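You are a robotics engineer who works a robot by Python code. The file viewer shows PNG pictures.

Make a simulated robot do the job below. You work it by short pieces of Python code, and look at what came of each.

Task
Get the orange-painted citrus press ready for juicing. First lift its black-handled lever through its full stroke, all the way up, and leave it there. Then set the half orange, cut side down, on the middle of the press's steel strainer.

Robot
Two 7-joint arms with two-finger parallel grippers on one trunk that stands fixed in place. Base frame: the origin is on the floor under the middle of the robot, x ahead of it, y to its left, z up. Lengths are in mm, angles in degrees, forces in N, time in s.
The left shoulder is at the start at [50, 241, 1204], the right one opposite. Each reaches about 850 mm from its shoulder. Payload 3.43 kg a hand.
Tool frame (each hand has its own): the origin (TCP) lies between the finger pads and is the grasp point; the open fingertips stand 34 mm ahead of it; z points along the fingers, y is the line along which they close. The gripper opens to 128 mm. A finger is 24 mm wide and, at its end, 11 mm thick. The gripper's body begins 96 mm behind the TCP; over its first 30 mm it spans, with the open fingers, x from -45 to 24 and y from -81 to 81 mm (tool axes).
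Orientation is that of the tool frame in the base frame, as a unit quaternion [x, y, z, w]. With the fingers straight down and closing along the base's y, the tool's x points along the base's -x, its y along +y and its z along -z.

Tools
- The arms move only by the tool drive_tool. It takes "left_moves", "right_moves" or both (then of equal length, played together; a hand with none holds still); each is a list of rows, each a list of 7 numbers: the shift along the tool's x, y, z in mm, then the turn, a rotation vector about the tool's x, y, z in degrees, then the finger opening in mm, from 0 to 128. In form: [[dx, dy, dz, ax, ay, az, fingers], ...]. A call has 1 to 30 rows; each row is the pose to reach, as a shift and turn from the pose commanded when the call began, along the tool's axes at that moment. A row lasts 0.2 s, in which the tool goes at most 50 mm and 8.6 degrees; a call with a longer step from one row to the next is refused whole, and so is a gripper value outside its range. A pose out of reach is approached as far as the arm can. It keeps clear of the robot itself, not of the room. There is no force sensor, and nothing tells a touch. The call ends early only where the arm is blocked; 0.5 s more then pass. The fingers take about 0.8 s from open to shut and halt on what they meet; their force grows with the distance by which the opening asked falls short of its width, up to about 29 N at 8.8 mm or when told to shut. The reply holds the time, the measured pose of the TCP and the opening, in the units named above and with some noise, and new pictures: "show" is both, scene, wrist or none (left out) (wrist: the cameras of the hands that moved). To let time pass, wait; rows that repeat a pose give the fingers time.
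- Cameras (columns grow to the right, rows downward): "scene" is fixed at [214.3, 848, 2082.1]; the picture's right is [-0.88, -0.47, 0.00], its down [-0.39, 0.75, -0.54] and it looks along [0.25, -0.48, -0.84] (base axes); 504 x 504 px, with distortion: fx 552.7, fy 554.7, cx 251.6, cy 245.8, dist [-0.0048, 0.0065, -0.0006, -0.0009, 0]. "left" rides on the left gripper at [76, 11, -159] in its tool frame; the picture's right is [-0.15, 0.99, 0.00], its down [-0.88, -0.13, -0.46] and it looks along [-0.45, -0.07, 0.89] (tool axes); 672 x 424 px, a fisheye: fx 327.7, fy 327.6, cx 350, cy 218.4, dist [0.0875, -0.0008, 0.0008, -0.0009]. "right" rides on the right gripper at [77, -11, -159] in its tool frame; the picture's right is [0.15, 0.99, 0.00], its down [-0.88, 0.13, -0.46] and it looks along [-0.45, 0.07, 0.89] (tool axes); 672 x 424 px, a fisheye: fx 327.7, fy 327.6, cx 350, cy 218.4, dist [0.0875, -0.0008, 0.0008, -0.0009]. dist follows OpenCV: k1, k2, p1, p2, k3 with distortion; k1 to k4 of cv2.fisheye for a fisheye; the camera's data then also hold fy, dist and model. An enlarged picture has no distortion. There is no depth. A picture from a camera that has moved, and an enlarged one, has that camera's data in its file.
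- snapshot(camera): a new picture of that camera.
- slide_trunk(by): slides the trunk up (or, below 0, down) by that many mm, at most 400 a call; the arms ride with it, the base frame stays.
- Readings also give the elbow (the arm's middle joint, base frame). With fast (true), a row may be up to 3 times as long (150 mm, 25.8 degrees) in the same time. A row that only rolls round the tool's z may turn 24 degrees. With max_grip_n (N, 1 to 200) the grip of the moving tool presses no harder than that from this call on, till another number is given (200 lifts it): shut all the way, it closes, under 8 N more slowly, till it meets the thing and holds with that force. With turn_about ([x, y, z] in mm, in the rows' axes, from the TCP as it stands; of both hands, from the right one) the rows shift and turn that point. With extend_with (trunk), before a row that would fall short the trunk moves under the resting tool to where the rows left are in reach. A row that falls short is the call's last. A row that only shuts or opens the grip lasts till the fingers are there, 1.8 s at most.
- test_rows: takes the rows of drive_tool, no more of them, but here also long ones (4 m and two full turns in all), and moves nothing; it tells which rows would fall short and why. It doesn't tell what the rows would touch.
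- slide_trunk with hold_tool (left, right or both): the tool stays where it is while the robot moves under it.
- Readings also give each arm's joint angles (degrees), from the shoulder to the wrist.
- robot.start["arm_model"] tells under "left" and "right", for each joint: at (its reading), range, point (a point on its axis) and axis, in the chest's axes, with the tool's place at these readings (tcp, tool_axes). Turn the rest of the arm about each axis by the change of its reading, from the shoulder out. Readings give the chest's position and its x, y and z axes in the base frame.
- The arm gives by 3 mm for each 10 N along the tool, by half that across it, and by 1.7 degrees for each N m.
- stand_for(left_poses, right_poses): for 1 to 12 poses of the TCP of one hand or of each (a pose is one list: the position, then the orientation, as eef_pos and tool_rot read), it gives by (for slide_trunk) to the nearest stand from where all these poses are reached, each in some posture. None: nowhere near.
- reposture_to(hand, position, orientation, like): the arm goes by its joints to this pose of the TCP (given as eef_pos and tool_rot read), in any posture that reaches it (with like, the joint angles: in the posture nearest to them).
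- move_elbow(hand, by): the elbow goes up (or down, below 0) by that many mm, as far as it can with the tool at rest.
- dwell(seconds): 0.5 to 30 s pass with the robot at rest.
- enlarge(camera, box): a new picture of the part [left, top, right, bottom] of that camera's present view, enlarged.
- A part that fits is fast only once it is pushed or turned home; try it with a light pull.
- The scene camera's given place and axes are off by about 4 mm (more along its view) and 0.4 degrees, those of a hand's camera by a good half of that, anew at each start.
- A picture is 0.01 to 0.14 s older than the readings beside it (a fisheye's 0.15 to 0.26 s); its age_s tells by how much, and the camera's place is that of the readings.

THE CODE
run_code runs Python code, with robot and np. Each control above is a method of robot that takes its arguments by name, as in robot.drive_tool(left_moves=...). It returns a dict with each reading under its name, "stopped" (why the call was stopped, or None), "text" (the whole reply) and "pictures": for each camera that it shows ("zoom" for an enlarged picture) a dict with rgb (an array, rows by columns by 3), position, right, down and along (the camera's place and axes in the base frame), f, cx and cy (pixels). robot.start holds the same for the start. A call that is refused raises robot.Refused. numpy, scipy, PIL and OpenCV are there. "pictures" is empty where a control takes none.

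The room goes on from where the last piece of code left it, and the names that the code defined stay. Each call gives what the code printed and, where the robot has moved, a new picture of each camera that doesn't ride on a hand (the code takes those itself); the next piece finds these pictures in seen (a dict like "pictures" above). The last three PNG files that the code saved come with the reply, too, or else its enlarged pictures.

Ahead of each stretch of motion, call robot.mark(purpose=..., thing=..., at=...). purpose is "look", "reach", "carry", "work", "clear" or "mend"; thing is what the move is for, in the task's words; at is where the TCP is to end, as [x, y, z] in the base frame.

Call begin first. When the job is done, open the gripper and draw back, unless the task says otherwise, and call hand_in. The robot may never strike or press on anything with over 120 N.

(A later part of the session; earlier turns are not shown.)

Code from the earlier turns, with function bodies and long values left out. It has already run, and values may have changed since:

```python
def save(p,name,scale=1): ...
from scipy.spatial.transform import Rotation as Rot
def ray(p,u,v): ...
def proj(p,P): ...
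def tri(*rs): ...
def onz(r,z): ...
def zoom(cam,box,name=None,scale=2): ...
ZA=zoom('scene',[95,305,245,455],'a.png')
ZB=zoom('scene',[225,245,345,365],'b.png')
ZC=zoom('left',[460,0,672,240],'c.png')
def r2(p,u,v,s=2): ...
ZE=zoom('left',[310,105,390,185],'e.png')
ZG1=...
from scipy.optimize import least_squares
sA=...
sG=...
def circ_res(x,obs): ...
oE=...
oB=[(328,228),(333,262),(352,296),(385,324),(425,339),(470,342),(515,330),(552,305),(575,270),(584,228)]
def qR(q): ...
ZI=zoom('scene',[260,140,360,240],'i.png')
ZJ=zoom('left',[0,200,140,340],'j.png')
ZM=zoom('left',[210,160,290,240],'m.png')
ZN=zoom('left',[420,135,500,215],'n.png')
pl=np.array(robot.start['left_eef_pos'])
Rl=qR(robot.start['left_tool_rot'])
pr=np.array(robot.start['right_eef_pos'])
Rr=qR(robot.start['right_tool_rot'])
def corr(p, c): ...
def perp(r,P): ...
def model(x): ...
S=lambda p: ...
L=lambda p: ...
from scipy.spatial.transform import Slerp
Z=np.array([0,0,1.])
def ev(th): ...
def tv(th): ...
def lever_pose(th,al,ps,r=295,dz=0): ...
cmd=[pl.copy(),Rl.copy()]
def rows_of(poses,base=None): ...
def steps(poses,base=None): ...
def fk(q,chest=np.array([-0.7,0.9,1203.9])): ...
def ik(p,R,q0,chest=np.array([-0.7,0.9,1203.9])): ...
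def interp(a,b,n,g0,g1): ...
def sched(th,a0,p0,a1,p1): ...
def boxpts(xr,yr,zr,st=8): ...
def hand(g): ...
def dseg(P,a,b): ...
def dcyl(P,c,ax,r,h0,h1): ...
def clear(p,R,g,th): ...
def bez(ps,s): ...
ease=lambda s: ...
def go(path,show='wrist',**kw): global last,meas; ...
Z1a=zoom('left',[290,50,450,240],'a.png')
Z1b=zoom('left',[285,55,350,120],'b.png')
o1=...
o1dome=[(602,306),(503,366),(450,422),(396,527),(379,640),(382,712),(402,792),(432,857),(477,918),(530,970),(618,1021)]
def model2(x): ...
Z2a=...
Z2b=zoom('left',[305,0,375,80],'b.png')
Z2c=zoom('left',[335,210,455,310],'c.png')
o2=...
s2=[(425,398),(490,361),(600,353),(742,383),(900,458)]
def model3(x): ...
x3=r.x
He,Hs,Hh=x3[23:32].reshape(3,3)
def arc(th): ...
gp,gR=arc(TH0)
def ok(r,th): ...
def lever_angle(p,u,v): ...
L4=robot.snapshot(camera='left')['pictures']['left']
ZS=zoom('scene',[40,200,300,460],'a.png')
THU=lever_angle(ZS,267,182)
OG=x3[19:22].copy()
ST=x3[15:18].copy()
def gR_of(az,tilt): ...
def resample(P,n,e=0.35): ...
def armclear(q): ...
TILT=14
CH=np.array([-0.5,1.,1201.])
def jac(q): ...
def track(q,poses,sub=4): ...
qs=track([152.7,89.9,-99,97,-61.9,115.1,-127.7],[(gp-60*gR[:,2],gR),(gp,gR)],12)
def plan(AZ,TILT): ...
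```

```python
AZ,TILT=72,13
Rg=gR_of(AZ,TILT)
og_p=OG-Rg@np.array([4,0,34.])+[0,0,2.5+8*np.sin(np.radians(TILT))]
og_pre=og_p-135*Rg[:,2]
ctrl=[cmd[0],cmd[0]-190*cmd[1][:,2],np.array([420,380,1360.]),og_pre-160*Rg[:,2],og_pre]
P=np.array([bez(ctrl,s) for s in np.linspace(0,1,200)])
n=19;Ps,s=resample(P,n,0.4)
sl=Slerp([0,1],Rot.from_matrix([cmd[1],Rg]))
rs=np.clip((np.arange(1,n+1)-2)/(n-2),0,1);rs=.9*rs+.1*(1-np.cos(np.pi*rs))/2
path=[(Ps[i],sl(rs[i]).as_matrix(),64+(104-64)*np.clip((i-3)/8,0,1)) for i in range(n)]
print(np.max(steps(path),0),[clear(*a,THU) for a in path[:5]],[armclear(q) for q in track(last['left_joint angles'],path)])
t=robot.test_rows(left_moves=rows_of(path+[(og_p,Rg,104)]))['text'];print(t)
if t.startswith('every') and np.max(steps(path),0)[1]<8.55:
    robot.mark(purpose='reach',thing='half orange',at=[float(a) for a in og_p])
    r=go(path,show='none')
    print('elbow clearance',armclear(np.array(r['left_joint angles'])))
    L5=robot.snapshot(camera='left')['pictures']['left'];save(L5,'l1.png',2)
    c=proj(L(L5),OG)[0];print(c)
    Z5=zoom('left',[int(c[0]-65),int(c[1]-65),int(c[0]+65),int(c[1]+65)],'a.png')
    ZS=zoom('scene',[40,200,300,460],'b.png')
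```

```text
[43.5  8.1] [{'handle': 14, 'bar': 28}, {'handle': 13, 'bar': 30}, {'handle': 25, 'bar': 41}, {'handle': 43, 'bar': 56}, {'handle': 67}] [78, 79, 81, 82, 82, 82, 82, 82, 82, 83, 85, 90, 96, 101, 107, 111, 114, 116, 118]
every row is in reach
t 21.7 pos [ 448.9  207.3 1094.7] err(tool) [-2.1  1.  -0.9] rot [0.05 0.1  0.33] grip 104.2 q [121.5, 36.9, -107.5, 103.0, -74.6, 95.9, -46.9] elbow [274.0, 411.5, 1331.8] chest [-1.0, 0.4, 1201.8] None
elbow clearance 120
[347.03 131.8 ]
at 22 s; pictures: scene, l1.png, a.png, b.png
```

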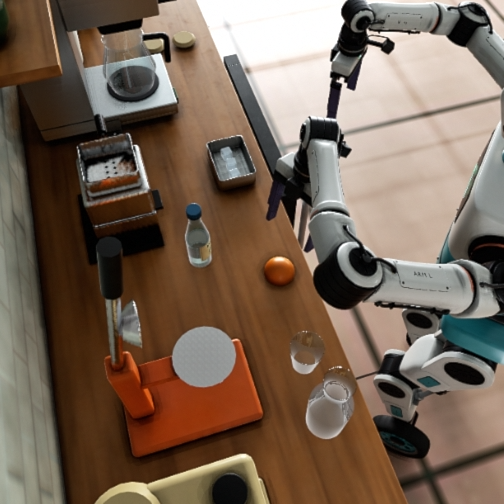

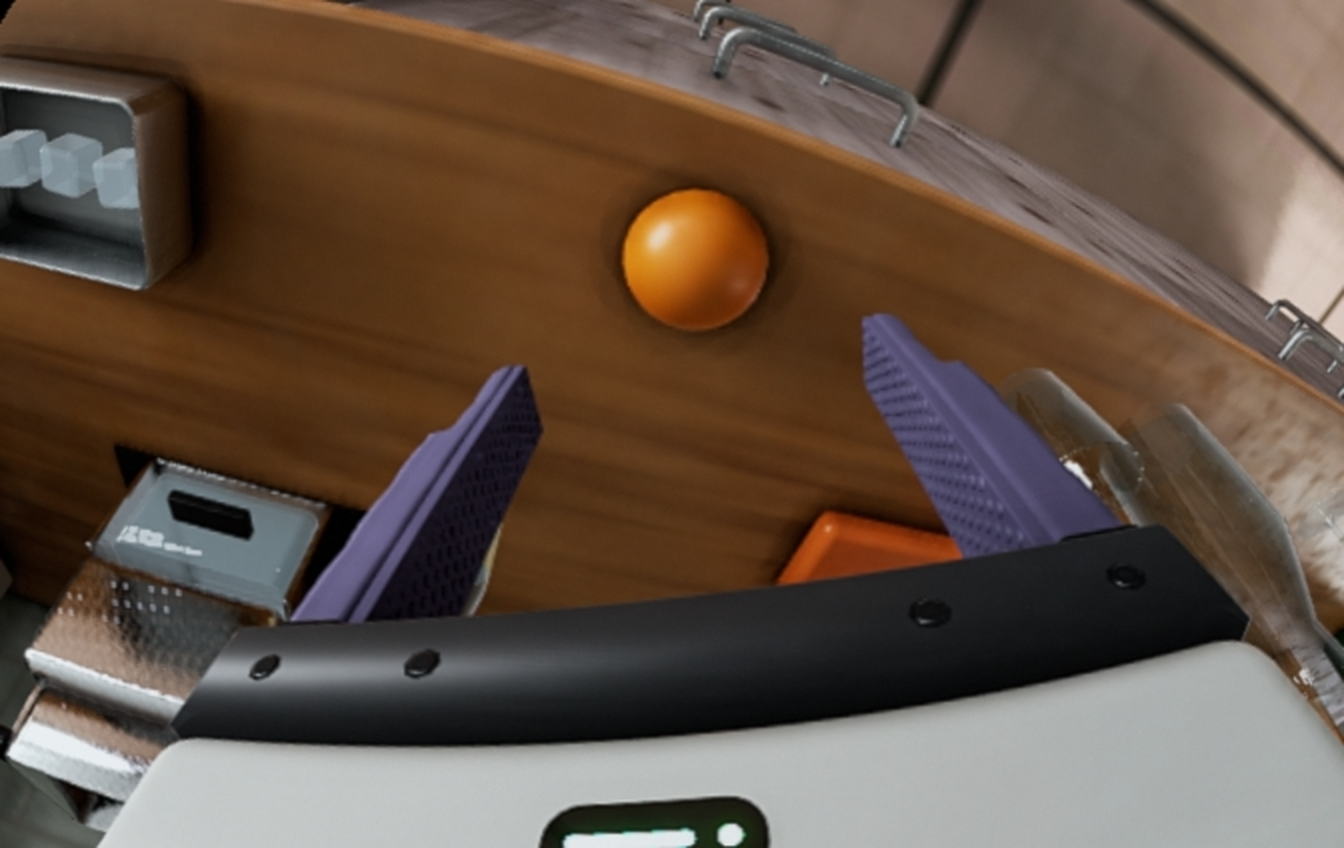

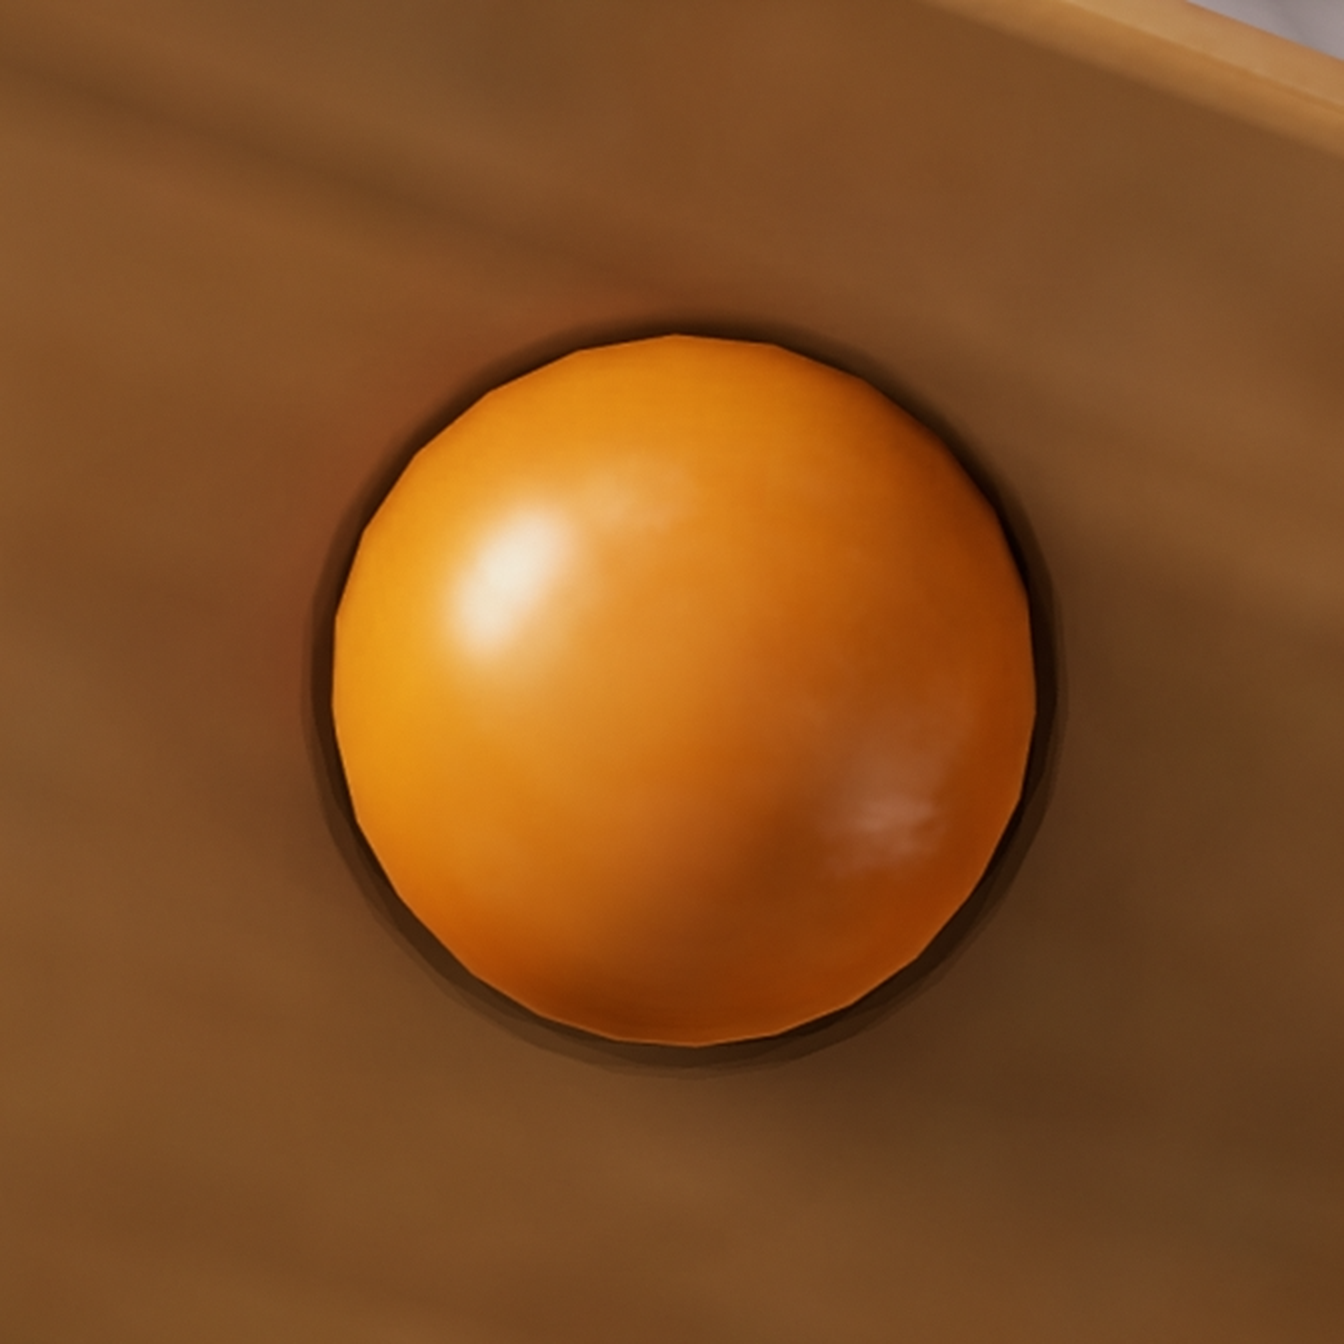

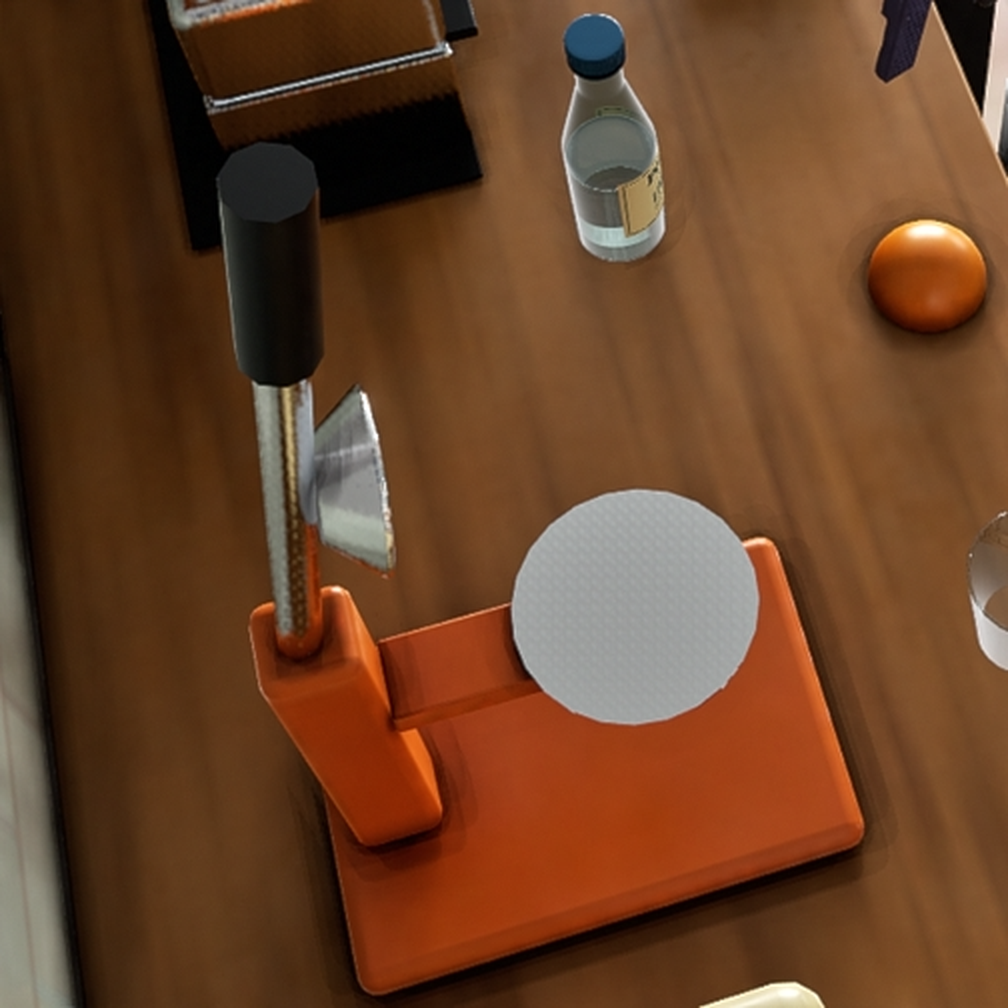

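```python
o5=[(676,335),(773,345),(862,380),(940,438),(995,511),(1028,605),(1035,708),(1018,800),(975,890),(918,958),(850,1005),(776,1035),(697,1046),(615,1039),(540,1015),(470,972),(400,895),(357,820),(333,705),(336,618),(363,534),(415,455),(490,392),(579,351)]
def model4(x):
    cl=x[6:12];d=x[44:50]
    L5_=lambda p:corr(corr(p,cl),d)
    return np.r_[model3(x[:44]),np.array(circ_res(x[19:23],[(L5_(Z5),o5)]))/0.7,d[:3]/.6,d[3:]/.12]
r=least_squares(model4,np.r_[x3,np.zeros(6)]);x4=r.x
print('cs',x4[:6],'cl',x4[6:12],x4[44:]);print('strainer',x4[15:19],'orange',x4[19:23],r.cost)
cov=np.linalg.inv(r.jac.T@r.jac);print(np.sqrt(np.diag(cov))[15:23])
for z in (918,921,924,927):
    for nm,o in (('5',[(L(Z5),o5)]),('0',[(L(ZE),oE)]),('1',[(L(Z1b),o1)]),('2',[(L(Z2b),o2)]),('s',[(S(ZB),oB)])):
        rr=least_squares(lambda x:circ_res(np.array([x[0],x[1],z,x[2]]),o),[460,235,35]);print(z,nm,rr.x.round(1),end=' | ')
    print()
```

```text
cs [-1.43  5.79 -2.97 -0.12  0.16 -0.22] cl [1.21 0.49 3.45 0.26 0.02 0.11] [-0.07  0.1   0.6   0.04 -0.02 -0.01]
strainer [ 460.34  563.63 1118.02   58.37] orange [458.81 237.39 925.3   37.41] 66.15037774709653
[0.75 0.95 1.05 0.27 0.7  0.51 1.26 0.18]
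918 5 [459.8 240.7  38.8] | 918 0 [461.1 237.2  37.6] | 918 1 [459.8 237.1  37.5] | 918 2 [468.5 234.6  37.4] | 918 s [460.6 235.6  36.9] | 
921 5 [459.3 239.5  38.4] | 921 0 [460.3 237.3  37.4] | 921 1 [458.1 238.6  37.3] | 921 2 [466.3 236.8  37.1] | 921 s [460.  237.2  36.8] | 
924 5 [458.7 238.2  38. ] | 924 0 [459.6 237.4  37.2] | 924 1 [456.4 240.2  37.1] | 924 2 [464.  239.   36.8] | 924 s [459.3 238.8  36.7] | 
927 5 [458.2 236.9  37.6] | 927 0 [458.8 237.5  37. ] | 927 1 [454.8 241.7  36.8] | 927 2 [461.8 241.2  36.5] | 927 s [458.7 240.4  36.6] |
at 22 s; pictures: none, as the robot has not moved
```

```python
def hemi_res(og,rd,p,pts):
    out=[]
    for u,v in pts:
        o,d=r2(p,u,v);Pc=o+d*((og[:3]-o)@d)
        P=o+d*(og[2]-o[2])/d[2];rim=np.hypot(*(P[:2]-og[:2]))-og[3]
        h=Pc[2]-og[2]
        if h>2: out.append((np.linalg.norm(Pc-og[:3])-(og[3]-rd*min(1,h/10)))/1.3)
        else: out.append(rim*abs(d[2]))
    return np.array(out)
o2dome=[(553,202),(455,288),(394,390),(372,465),(362,560),(368,635),(378,690),(402,750),(448,833),(492,885),(578,947)]
def full(x,extra=None):
    cs,cl=x[:6],x[6:12]
    S_=lambda p:corr(p,cs)
    D=x[33:].reshape(-1,6)
    Lk=lambda k:(lambda p:corr(corr(p,cl),D[k]))
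    Lf=lambda p:corr(p,cl)
    res=[cs[:3]/[3,3,6],cs[3:]/0.3,cl[:3]/[1.6,1.6,3],cl[3:]/0.2,D[:,:3]/.6,D[:,3:]/.12]
    hw,gap,tz=x[12:15]; res.append([(hw-12)/.5,(gap-64.3)/.7,(tz-34)/.7])
    for p,uv,pt in ((ZM,(622,455),[hw,-gap,tz]),(ZM,(781,965),[-hw,-gap,tz]),(ZN,(490,415),[hw,gap,tz]),(ZN,(491,955),[-hw,gap,tz])):
        res.append(perp(r2(Lf(p),*uv),pl+Rl@pt)/0.3)
    for uv,pt in (((723,450),[hw,-gap,tz]),((771,512),[-hw,-gap,tz])):
        res.append(perp(r2(Lk(0)(ZJ),*uv),pr+Rr@pt)/2.5)
    res.append(perp(r2(S_(ZI),342,900),pl+Rl@[0,69,33])/1.5)
    st=x[15:19];og=x[19:23];rd=x[32];res.append([(rd-.5)/1])
    res.append(np.array(circ_res(st,[(S_(ZA),sA),(Lk(0)(ZG1),sG),(Lk(2)(Z2c),s2)]))/0.8)
    for p,pts in ((S_(ZB),oB),(Lk(0)(ZE),oE),(Lk(1)(Z1b),o1+o1dome),(Lk(2)(Z2b),o2+o2dome),(Lk(3)(Z5),o5)):
        res.append(hemi_res(og,rd,p,pts)/0.5)
    He,Hs=x[23:26],x[26:29];res.append(x[29:32]-Hh)
    for p,uv,P,s in ((S_(ZB),(757,587),He,.7),(S_(ZB),(311,704),Hs,.7),(Lk(0)(ZC),(400,396),He,.5),(Lk(0)(ZC),(708,729),Hs,.8),(Lk(1)(Z1a),(726,412),He,.5),(Lk(2)(Z2b),(582,1172),He,.5),(Lk(2)(Z2a),(718,1077),Hs,.8)):
        res.append(perp(r2(p,*uv),P)/s)
    if extra: res.append(extra(x,S_,Lk))
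    return np.concatenate([np.ravel(r) for r in res])
r=least_squares(full,np.r_[x4[:32],.5,np.zeros(24)]);x5=r.x
print('cs',x5[:6],'cl',x5[6:12],x5[32]);print(x5[33:].reshape(-1,6));print('strainer',x5[15:19],'orange',x5[19:23],r.cost)
cov=np.linalg.inv(r.jac.T@r.jac);print(np.sqrt(np.diag(cov))[15:23])
```

```text
cs [-0.92  6.05 -4.79 -0.13  0.13 -0.34] cl [0.65 0.71 1.65 0.26 0.16 0.15] 0.316033208977934
[[-0.46 -0.57  0.87 -0.07 -0.05 -0.1 ]
 [-0.07 -0.05 -0.15 -0.14 -0.22 -0.15]
 [-0.8   0.18 -0.9   0.41  0.13  0.32]
 [-0.33  0.3   0.01 -0.07 -0.08 -0.02]]
strainer [ 459.75  564.33 1117.84   58.5 ] orange [458.95 236.88 921.56  36.9 ] 47.677236858413714
[0.92 0.91 1.03 0.24 0.79 0.61 1.31 0.19]
at 22 s; pictures: none, as the robot has not moved
```

```python
cs,cl=x5[:6].copy(),x5[6:12].copy();OG=x5[19:22].copy();ST=x5[15:18].copy()
og_p=OG-Rg@np.array([3,0,34.])+[0,0,2.2+9*np.sin(np.radians(TILT))]
path=[(cmd[0]+(og_p-cmd[0])*s,Rg,g) for s,g in ((.15,104),(.42,102),(.68,100),(.86,97),(.96,94),(1,92))]
print(steps(path),[armclear(q) for q in track(last['left_joint angles'],path)])
t=robot.test_rows(left_moves=rows_of(path))['text'];print(t)
if t.startswith('every'):
    robot.mark(purpose='reach',thing='half orange',at=[float(a) for a in og_p])
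    r=go(path,show='none')
    Z6=zoom('left',[250,110,450,310],'a.png')
    ZS6=zoom('scene',[238,228,322,312],'b.png')
    print('low corner z',(meas[0]+meas[1]@[12,0,34])[2],'orange in tool',meas[1].T@(OG-meas[0]))
```

```text
[(20.5, 0.0), (36.9, 0.0), (35.6, 0.0), (24.6, 0.0), (13.7, 0.0), (5.5, 0.0)] [115, 104, 92, 84, 80, 78]
every row is in reach
t 23.4 pos [456.4 233.1 960.5] err(tool) [-0.5  1.3 -0.8] rot [-0.2   0.2   0.13] grip 92.1 q [108.7, 40.2, -115.8, 106.8, -89.1, 82.6, -44.3] elbow [287.5, 425.5, 1275.5] chest [0.4, -0.9, 1201.6] None
low corner z 924.686741963423 orange in tool [ 4.35 -1.41 38.94]
at 23 s; pictures: scene, a.png, b.png
```

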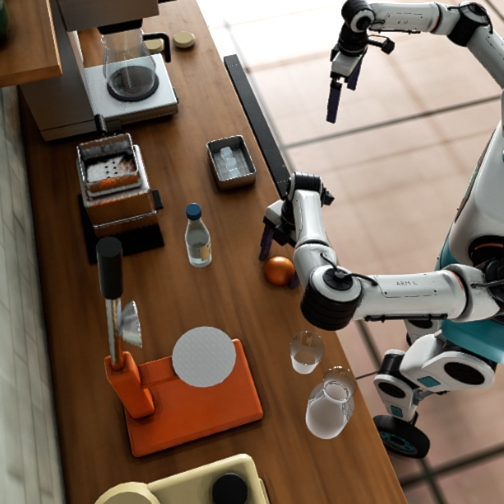

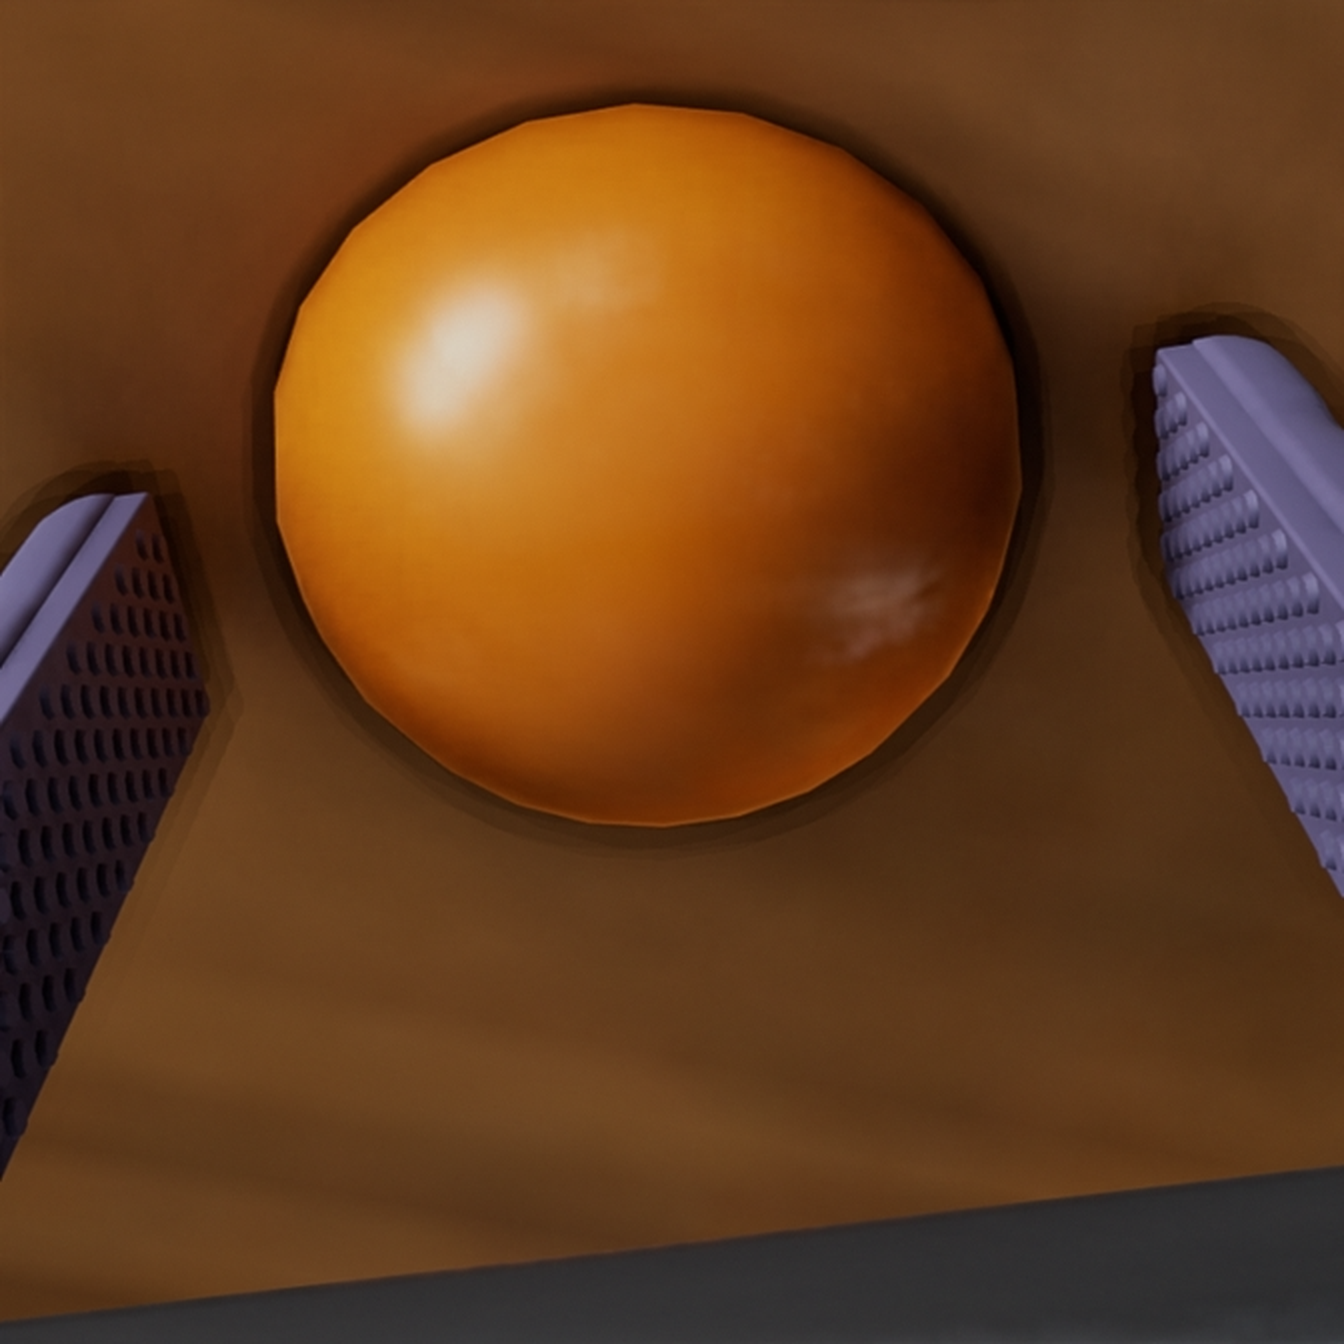

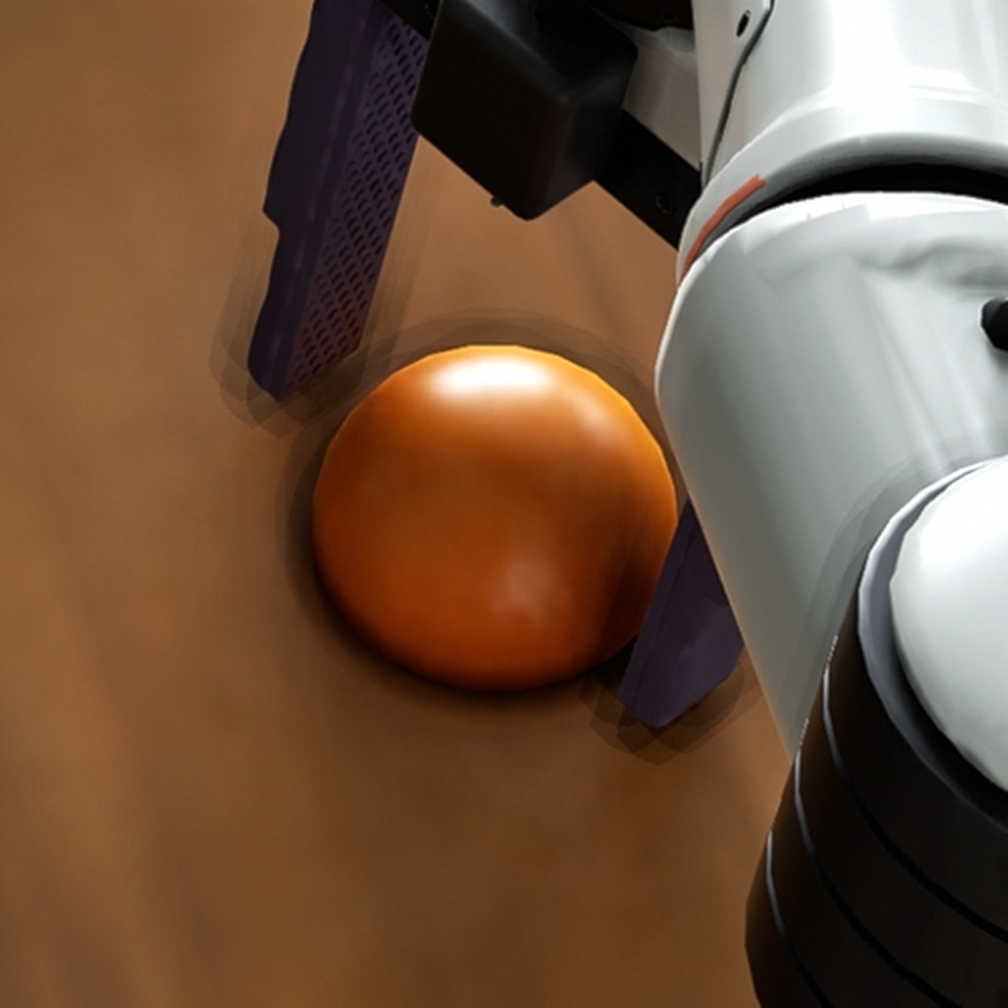

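```python
o6=[(634,103),(743,113),(838,149),(918,203),(977,277),(1013,372),(1021,488),(993,600),(950,675),(872,750),(815,788),(745,814),(665,826),(588,822),(520,803),(440,763),(365,697),(320,632),(277,520),(275,400),(301,307),(354,229),(433,165),(526,122)]
m6=(meas[0].copy(),meas[1].copy())
def ex6(x,S_,Lk):
    hw,gap,tz=x[12:15];g=gap-(127.9-92.1)/2
    out=[hemi_res(x[19:23],x[32],Lk(4)(Z6),o6)/0.4]
    for uv,pt in (((147,492),[hw,-g,tz]),((209,712),[-hw,-g,tz]),((1157,350),[hw,g,tz])):
        out.append(perp(r2(corr(Z6,x[6:12]),*uv),m6[0]+m6[1]@pt)/0.4)
    for uv,pt in (((281,398),[-hw,-g,tz]),((357,349),[hw,-g,tz]),((618,698),[-hw,g,tz])):
        out.append(perp(r2(S_(ZS6),*uv),m6[0]+m6[1]@pt)/1.2)
    return np.concatenate(out)
r=least_squares(full,np.r_[x5,np.zeros(6)],args=(ex6,));x6=r.x
print('cs',x6[:6],'cl',x6[6:12],x6[32]);print(x6[33:].reshape(-1,6));print('strainer',x6[15:19],'orange',x6[19:23],r.cost)
cov=np.linalg.inv(r.jac.T@r.jac);print(np.sqrt(np.diag(cov))[15:23])
print('orange in tool',m6[1].T@(x6[19:22]-m6[0]))
```

```text
cs [-1.12  5.33 -6.31 -0.19  0.16 -0.35] cl [0.54 1.16 0.48 0.34 0.2  0.16] 0.23329603736310178
[[-0.57 -0.65  0.89 -0.04 -0.1  -0.14]
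 [ 0.07 -0.08 -0.24 -0.13 -0.19 -0.13]
 [-0.62  0.25 -0.96  0.4   0.18  0.36]
 [-0.2   0.04  0.05 -0.01 -0.05 -0.01]
 [-0.19  0.46  0.34 -0.07 -0.03 -0.01]]
strainer [ 459.04  564.99 1117.93   58.59] orange [458.28 236.64 920.22  37.05] 67.36408768991042
[0.74 0.77 0.93 0.23 0.46 0.43 0.92 0.16]
orange in tool [ 5.07 -0.85 40.16]
at 23 s; pictures: none, as the robot has not moved
```

```python
cs,cl=x6[:6].copy(),x6[6:12].copy();OG=x6[19:22].copy();ST=x6[15:18].copy()
p=cmd[0]+[0,0,-2.6]+Rg@[0.5,-0.6,0]
robot.mark(purpose='reach',thing='half orange',at=[float(a) for a in p])
r=go([(p,Rg,84),(p,Rg,0)],show='none',max_grip_n=14)
mg=(meas[0].copy(),meas[1].copy())
Z7=zoom('left',[250,110,450,310],'a.png')
ZS7=zoom('scene',[238,228,322,312],'b.png')
print('low corner z',(meas[0]+meas[1]@[12,0,34])[2],'orange in tool',meas[1].T@(OG-meas[0]))
```

```text
t 25.0 pos [457.  231.9 958.6] err(tool) [-0.3  0.9 -1.7] rot [-0.13  0.12  0.19] grip 67.0 q [108.3, 40.0, -115.9, 106.7, -89.4, 82.3, -44.0] elbow [288.7, 428.6, 1270.5] chest [0.4, -0.9, 1201.6] None
low corner z 922.7807031063376 orange in tool [ 3.78  0.15 38.51]
at 25 s; pictures: scene, a.png, b.png
```

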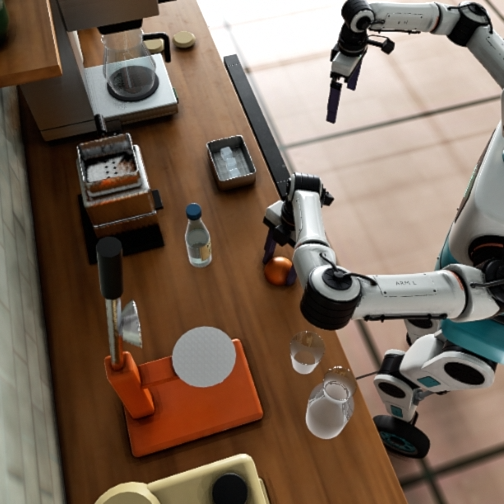

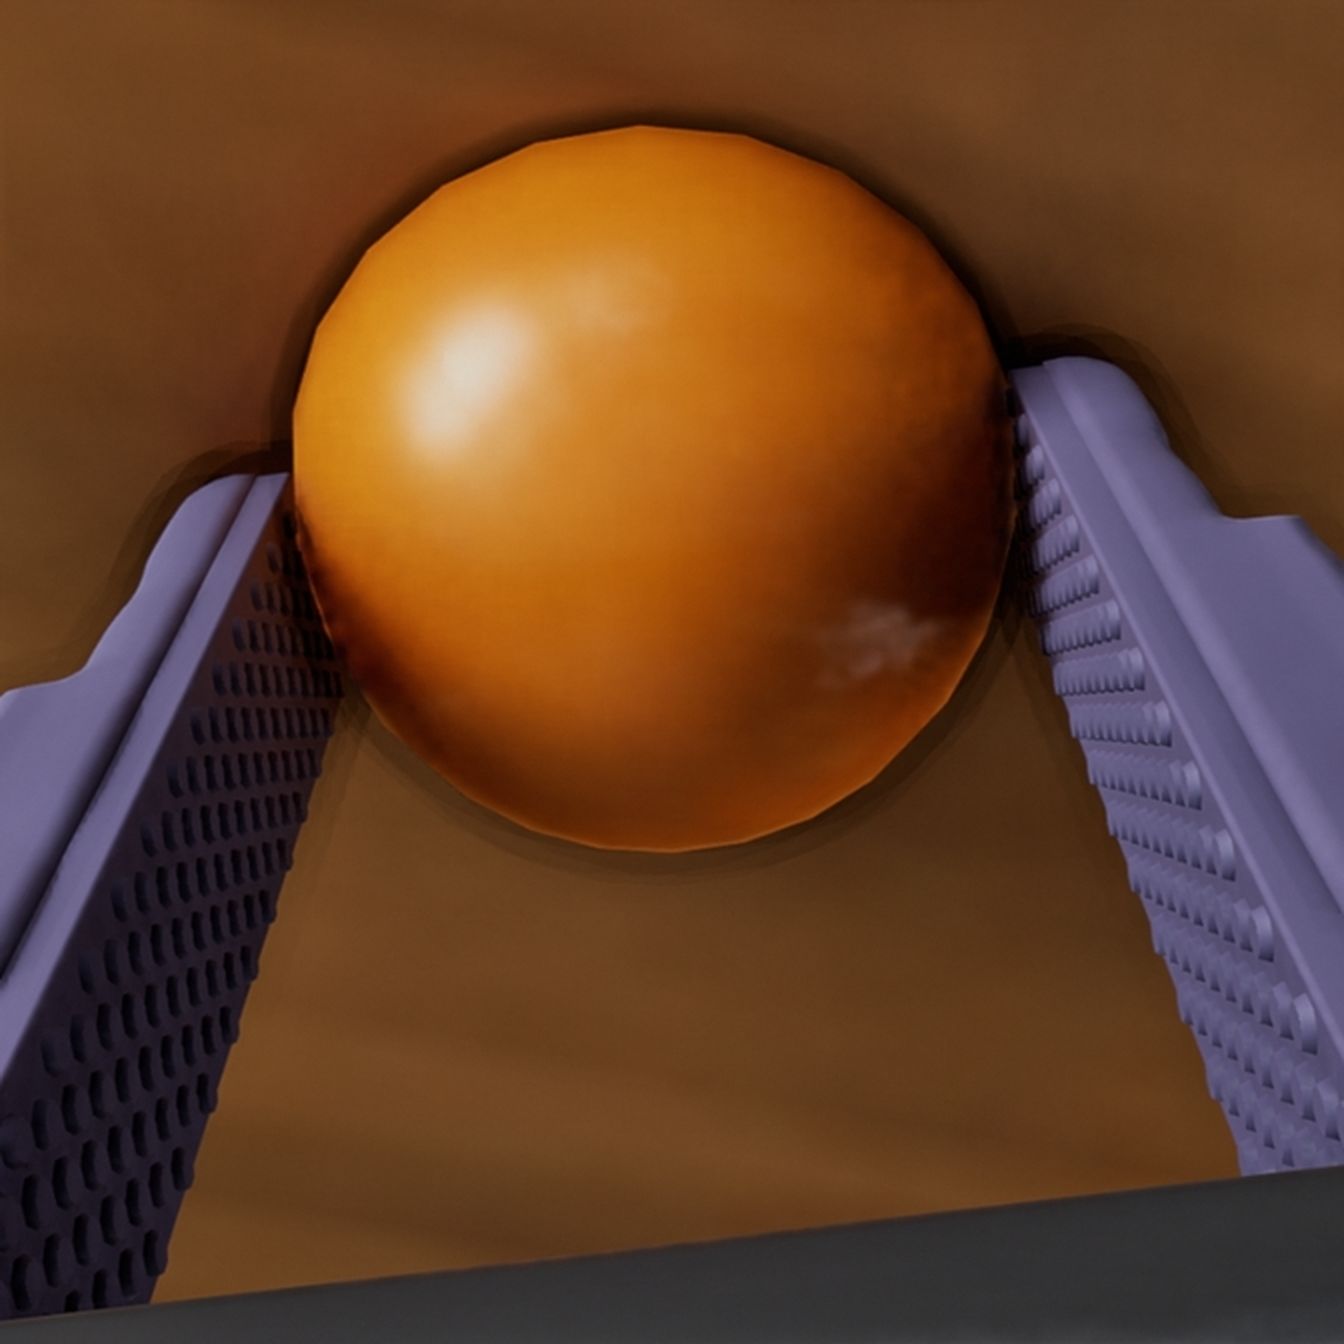

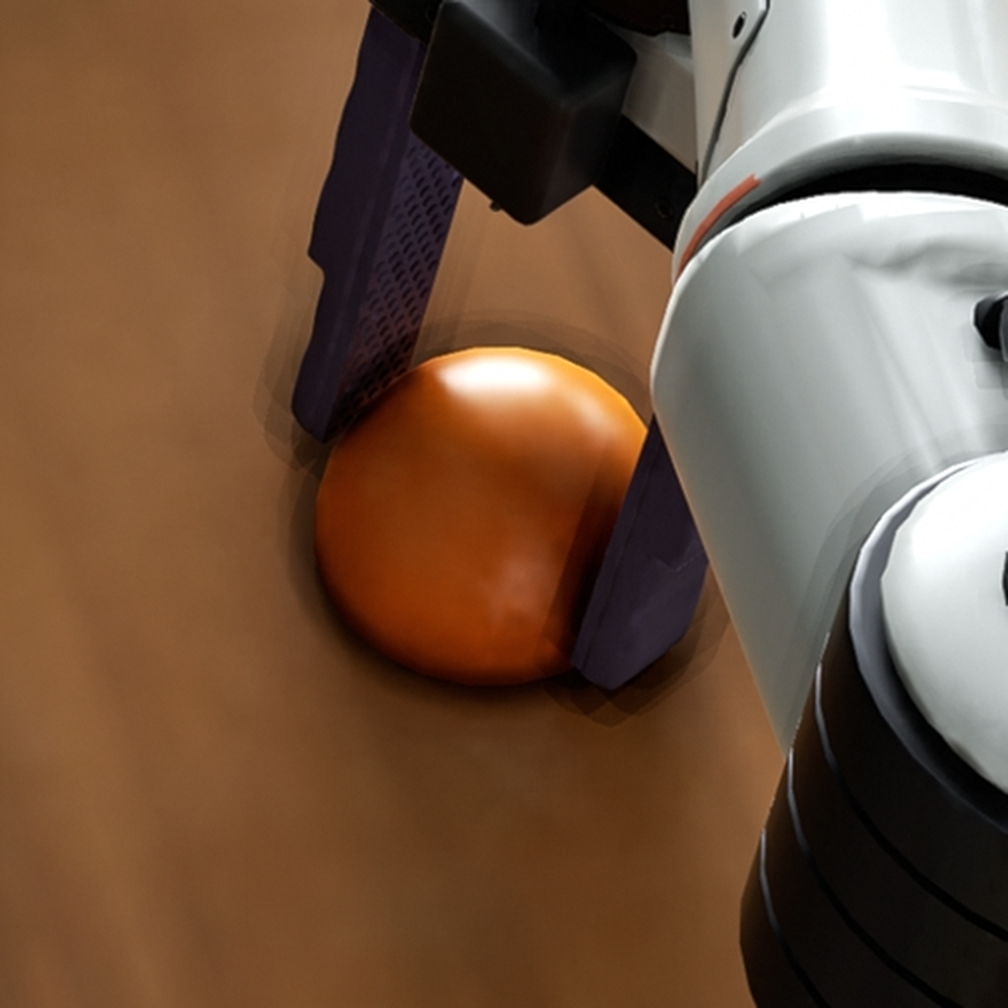

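```python
OT=mg[1].T@(OG-mg[0])
Rp=gR_of(58,TILT);st_p=ST-Rp@OT
robot.mark(purpose='carry',thing='half orange',at=[float(a) for a in st_p])
p0=cmd[0].copy()
r=go([(p0+[0,0,d],Rg,0) for d in (6,18,30)],show='none')
Z8=zoom('left',[250,110,450,310],'a.png')
ZS8=zoom('scene',[238,222,322,306],'b.png')
```

```text
t 26.0 pos [457.2 231.4 988.3] err(tool) [ 0.2  0.6 -1.5] rot [-0.13  0.12  0.19] grip 66.5 q [112.4, 39.8, -115.2, 106.3, -85.4, 84.7, -45.6] elbow [282.6, 427.5, 1286.3] chest [0.4, 0.6, 1200.4] None
at 26 s; pictures: scene, a.png, b.png
```

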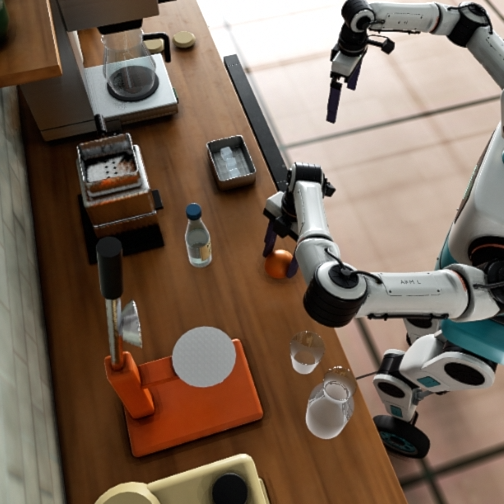

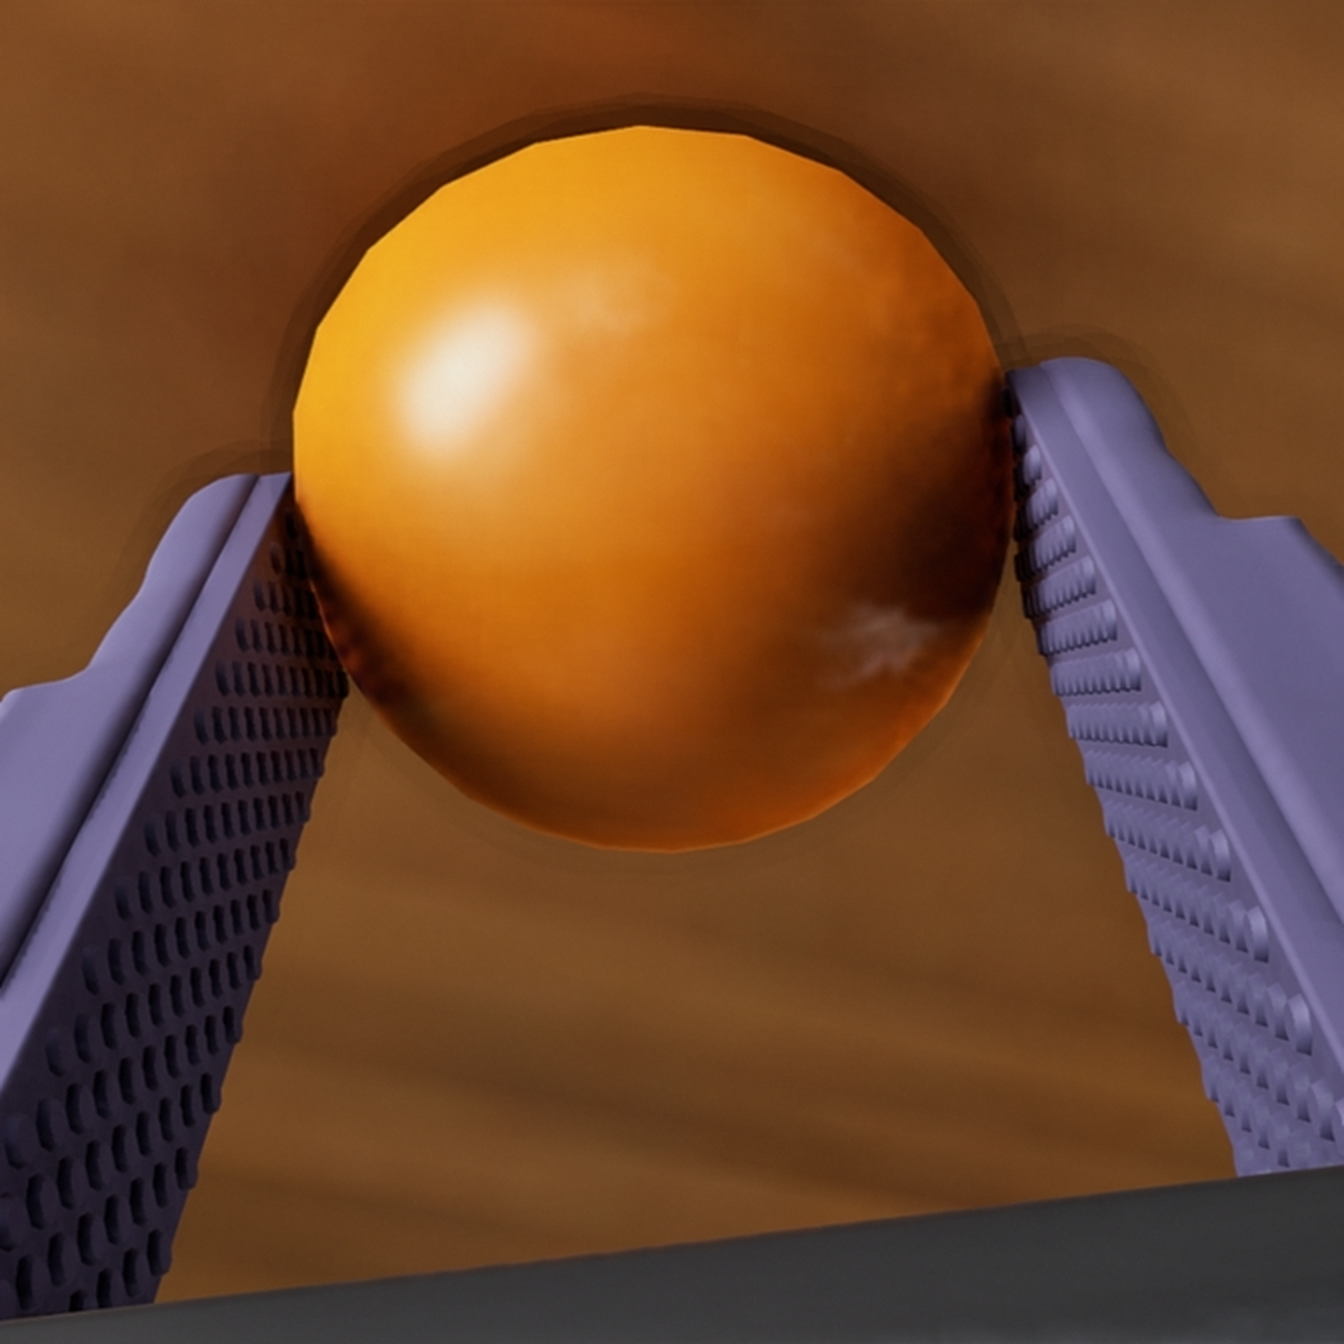

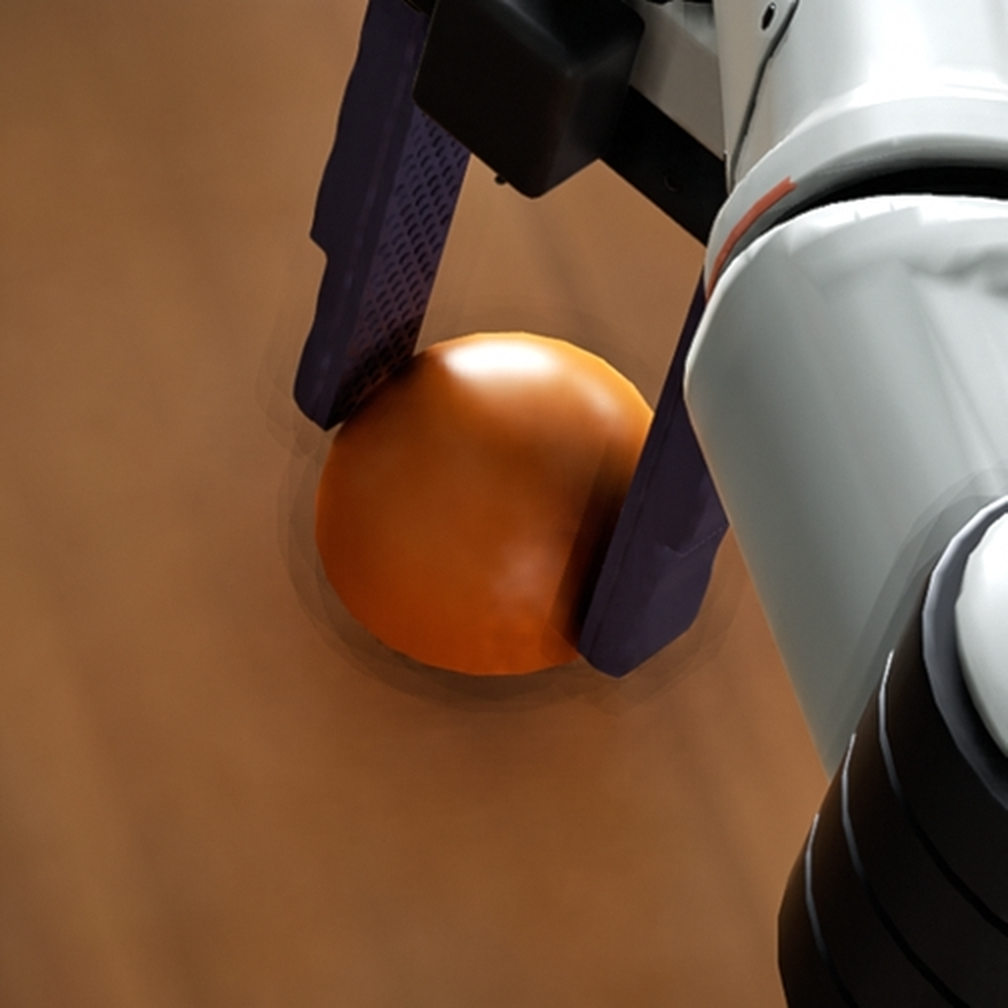

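```python
hov=st_p+[0,0,24]
ctrl=[cmd[0],cmd[0]+[0,10,190],hov+[-5,-110,75],hov]
P=np.array([bez(ctrl,s) for s in np.linspace(0,1,200)])
n=14;Ps,s=resample(P,n,0.6)
sl=Slerp([0,1],Rot.from_matrix([cmd[1],Rp]))
path=[(Ps[i],sl(s[i]).as_matrix(),0) for i in range(n)]
qs=track(last['left_joint angles'],path+[(st_p,Rp)])
print(np.max(steps(path),0))
for (p,R,g),q in zip(path+[(st_p,Rp,0)],qs):
    ob=p+R@OT;print(p.round(),clear(p,R,70,THU),'orange gap',round(np.hypot(*(ob-ST)[:2])-96),round(ob[2]-ST[2]),q.round(),fk(q,CH)[2][3].round(),armclear(q))
t=robot.test_rows(left_moves=rows_of(path+[(st_p,Rp,0),(st_p-110*Rp[:,2],Rp,90)]))['text'];print(t)
```

```text
[43.5  1.3]
[ 458.  233. 1003.] {'table': 39} orange gap 231 -153 [ 114.   40. -114.  106.  -84.   86.  -47.] [ 280.  429. 1294.] 91
[ 458.  237. 1026.] {'table': 62} orange gap 227 -130 [ 116.   41. -113.  106.  -82.   88.  -49.] [ 273.  432. 1303.] 95
[ 458.  245. 1054.] {} orange gap 219 -102 [ 119.   42. -112.  105.  -80.   91.  -52.] [ 264.  437. 1312.] 100
[ 457.  259. 1086.] {} orange gap 206 -70 [ 122.   44. -111.  104.  -78.   95.  -56.] [ 252.  445. 1321.] 104
[ 457.  280. 1119.] {} orange gap 184 -37 [ 126.   47. -109.  102.  -77.   99.  -62.] [ 237.  455. 1328.] 106
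[ 456.  309. 1149.] {} orange gap 156 -7 [ 129.   50. -109.   99.  -76.  103.  -68.] [ 221.  466. 1331.] 107
[ 456.  344. 1175.] {} orange gap 120 19 [ 131.   53. -108.   96.  -77.  106.  -76.] [ 205.  478. 1330.] 106
[ 455.  383. 1194.] {} orange gap 81 37 [ 134.   56. -108.   92.  -79.  109.  -84.] [ 191.  488. 1327.] 103
[ 455.  424. 1205.] {'strainer': 70} orange gap 41 49 [ 135.   59. -109.   88.  -82.  111.  -93.] [ 179.  497. 1321.] 100
[ 455.  462. 1208.] {'strainer': 56} orange gap 2 52 [ 136.   61. -110.   84.  -85.  111. -101.] [ 170.  505. 1315.] 96
[ 455.  497. 1206.] {'strainer': 47} orange gap -32 49 [ 136.   63. -110.   80.  -87.  111. -108.] [ 163.  511. 1308.] 92
[ 455.  525. 1198.] {'strainer': 39} orange gap -61 42 [ 135.   65. -111.   77.  -89.  109. -114.] [ 158.  515. 1301.] 88
[ 456.  547. 1189.] {'cup': 58, 'strainer': 30} orange gap -82 33 [ 135.   66. -112.   75.  -91.  108. -118.] [ 155.  519. 1295.] 84
[ 457.  561. 1180.] {'cup': 48, 'strainer': 21} orange gap -96 24 [ 134.   67. -112.   74.  -92.  107. -121.] [ 153.  521. 1291.] 81
[ 457.  561. 1156.] {'cup': 54, 'strainer': -3} orange gap -96 0 [ 133.   70. -113.   77.  -92.  104. -119.] [ 147.  526. 1280.] 75
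every row is in reach
at 26 s; pictures: scene
```

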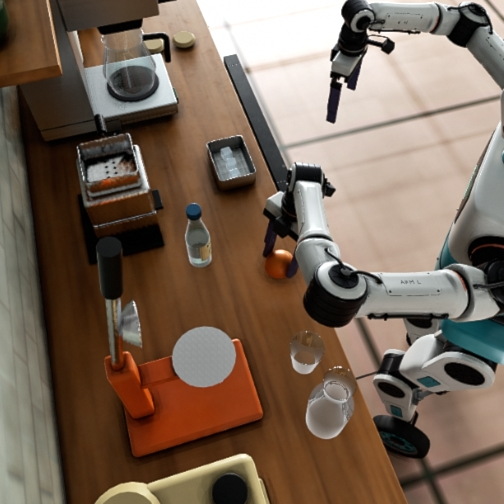

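```python
robot.mark(purpose='carry',thing='half orange',at=[float(a) for a in st_p])
r=go(path,show='none')
m9=(meas[0].copy(),meas[1].copy())
Z9=zoom('left',[235,85,465,315],'a.png')
ZS9=zoom('scene',[150,295,260,405],'b.png')
print('orange base',meas[0]+meas[1]@OT,'strainer',ST)
```

```text
t 29.3 pos [ 456.1  562.8 1180.8] err(tool) [-1.6  1.5 -0.1] rot [-0.28  0.24  0.  ] grip 66.6 q [135.7, 66.9, -114.5, 73.1, -90.9, 106.1, -121.3] elbow [151.1, 521.5, 1293.4] chest [0.4, 0.7, 1200.2] None
orange base [ 458.37  567.07 1142.41] strainer [ 459.04  564.99 1117.93]
at 29 s; pictures: scene, a.png, b.png
```

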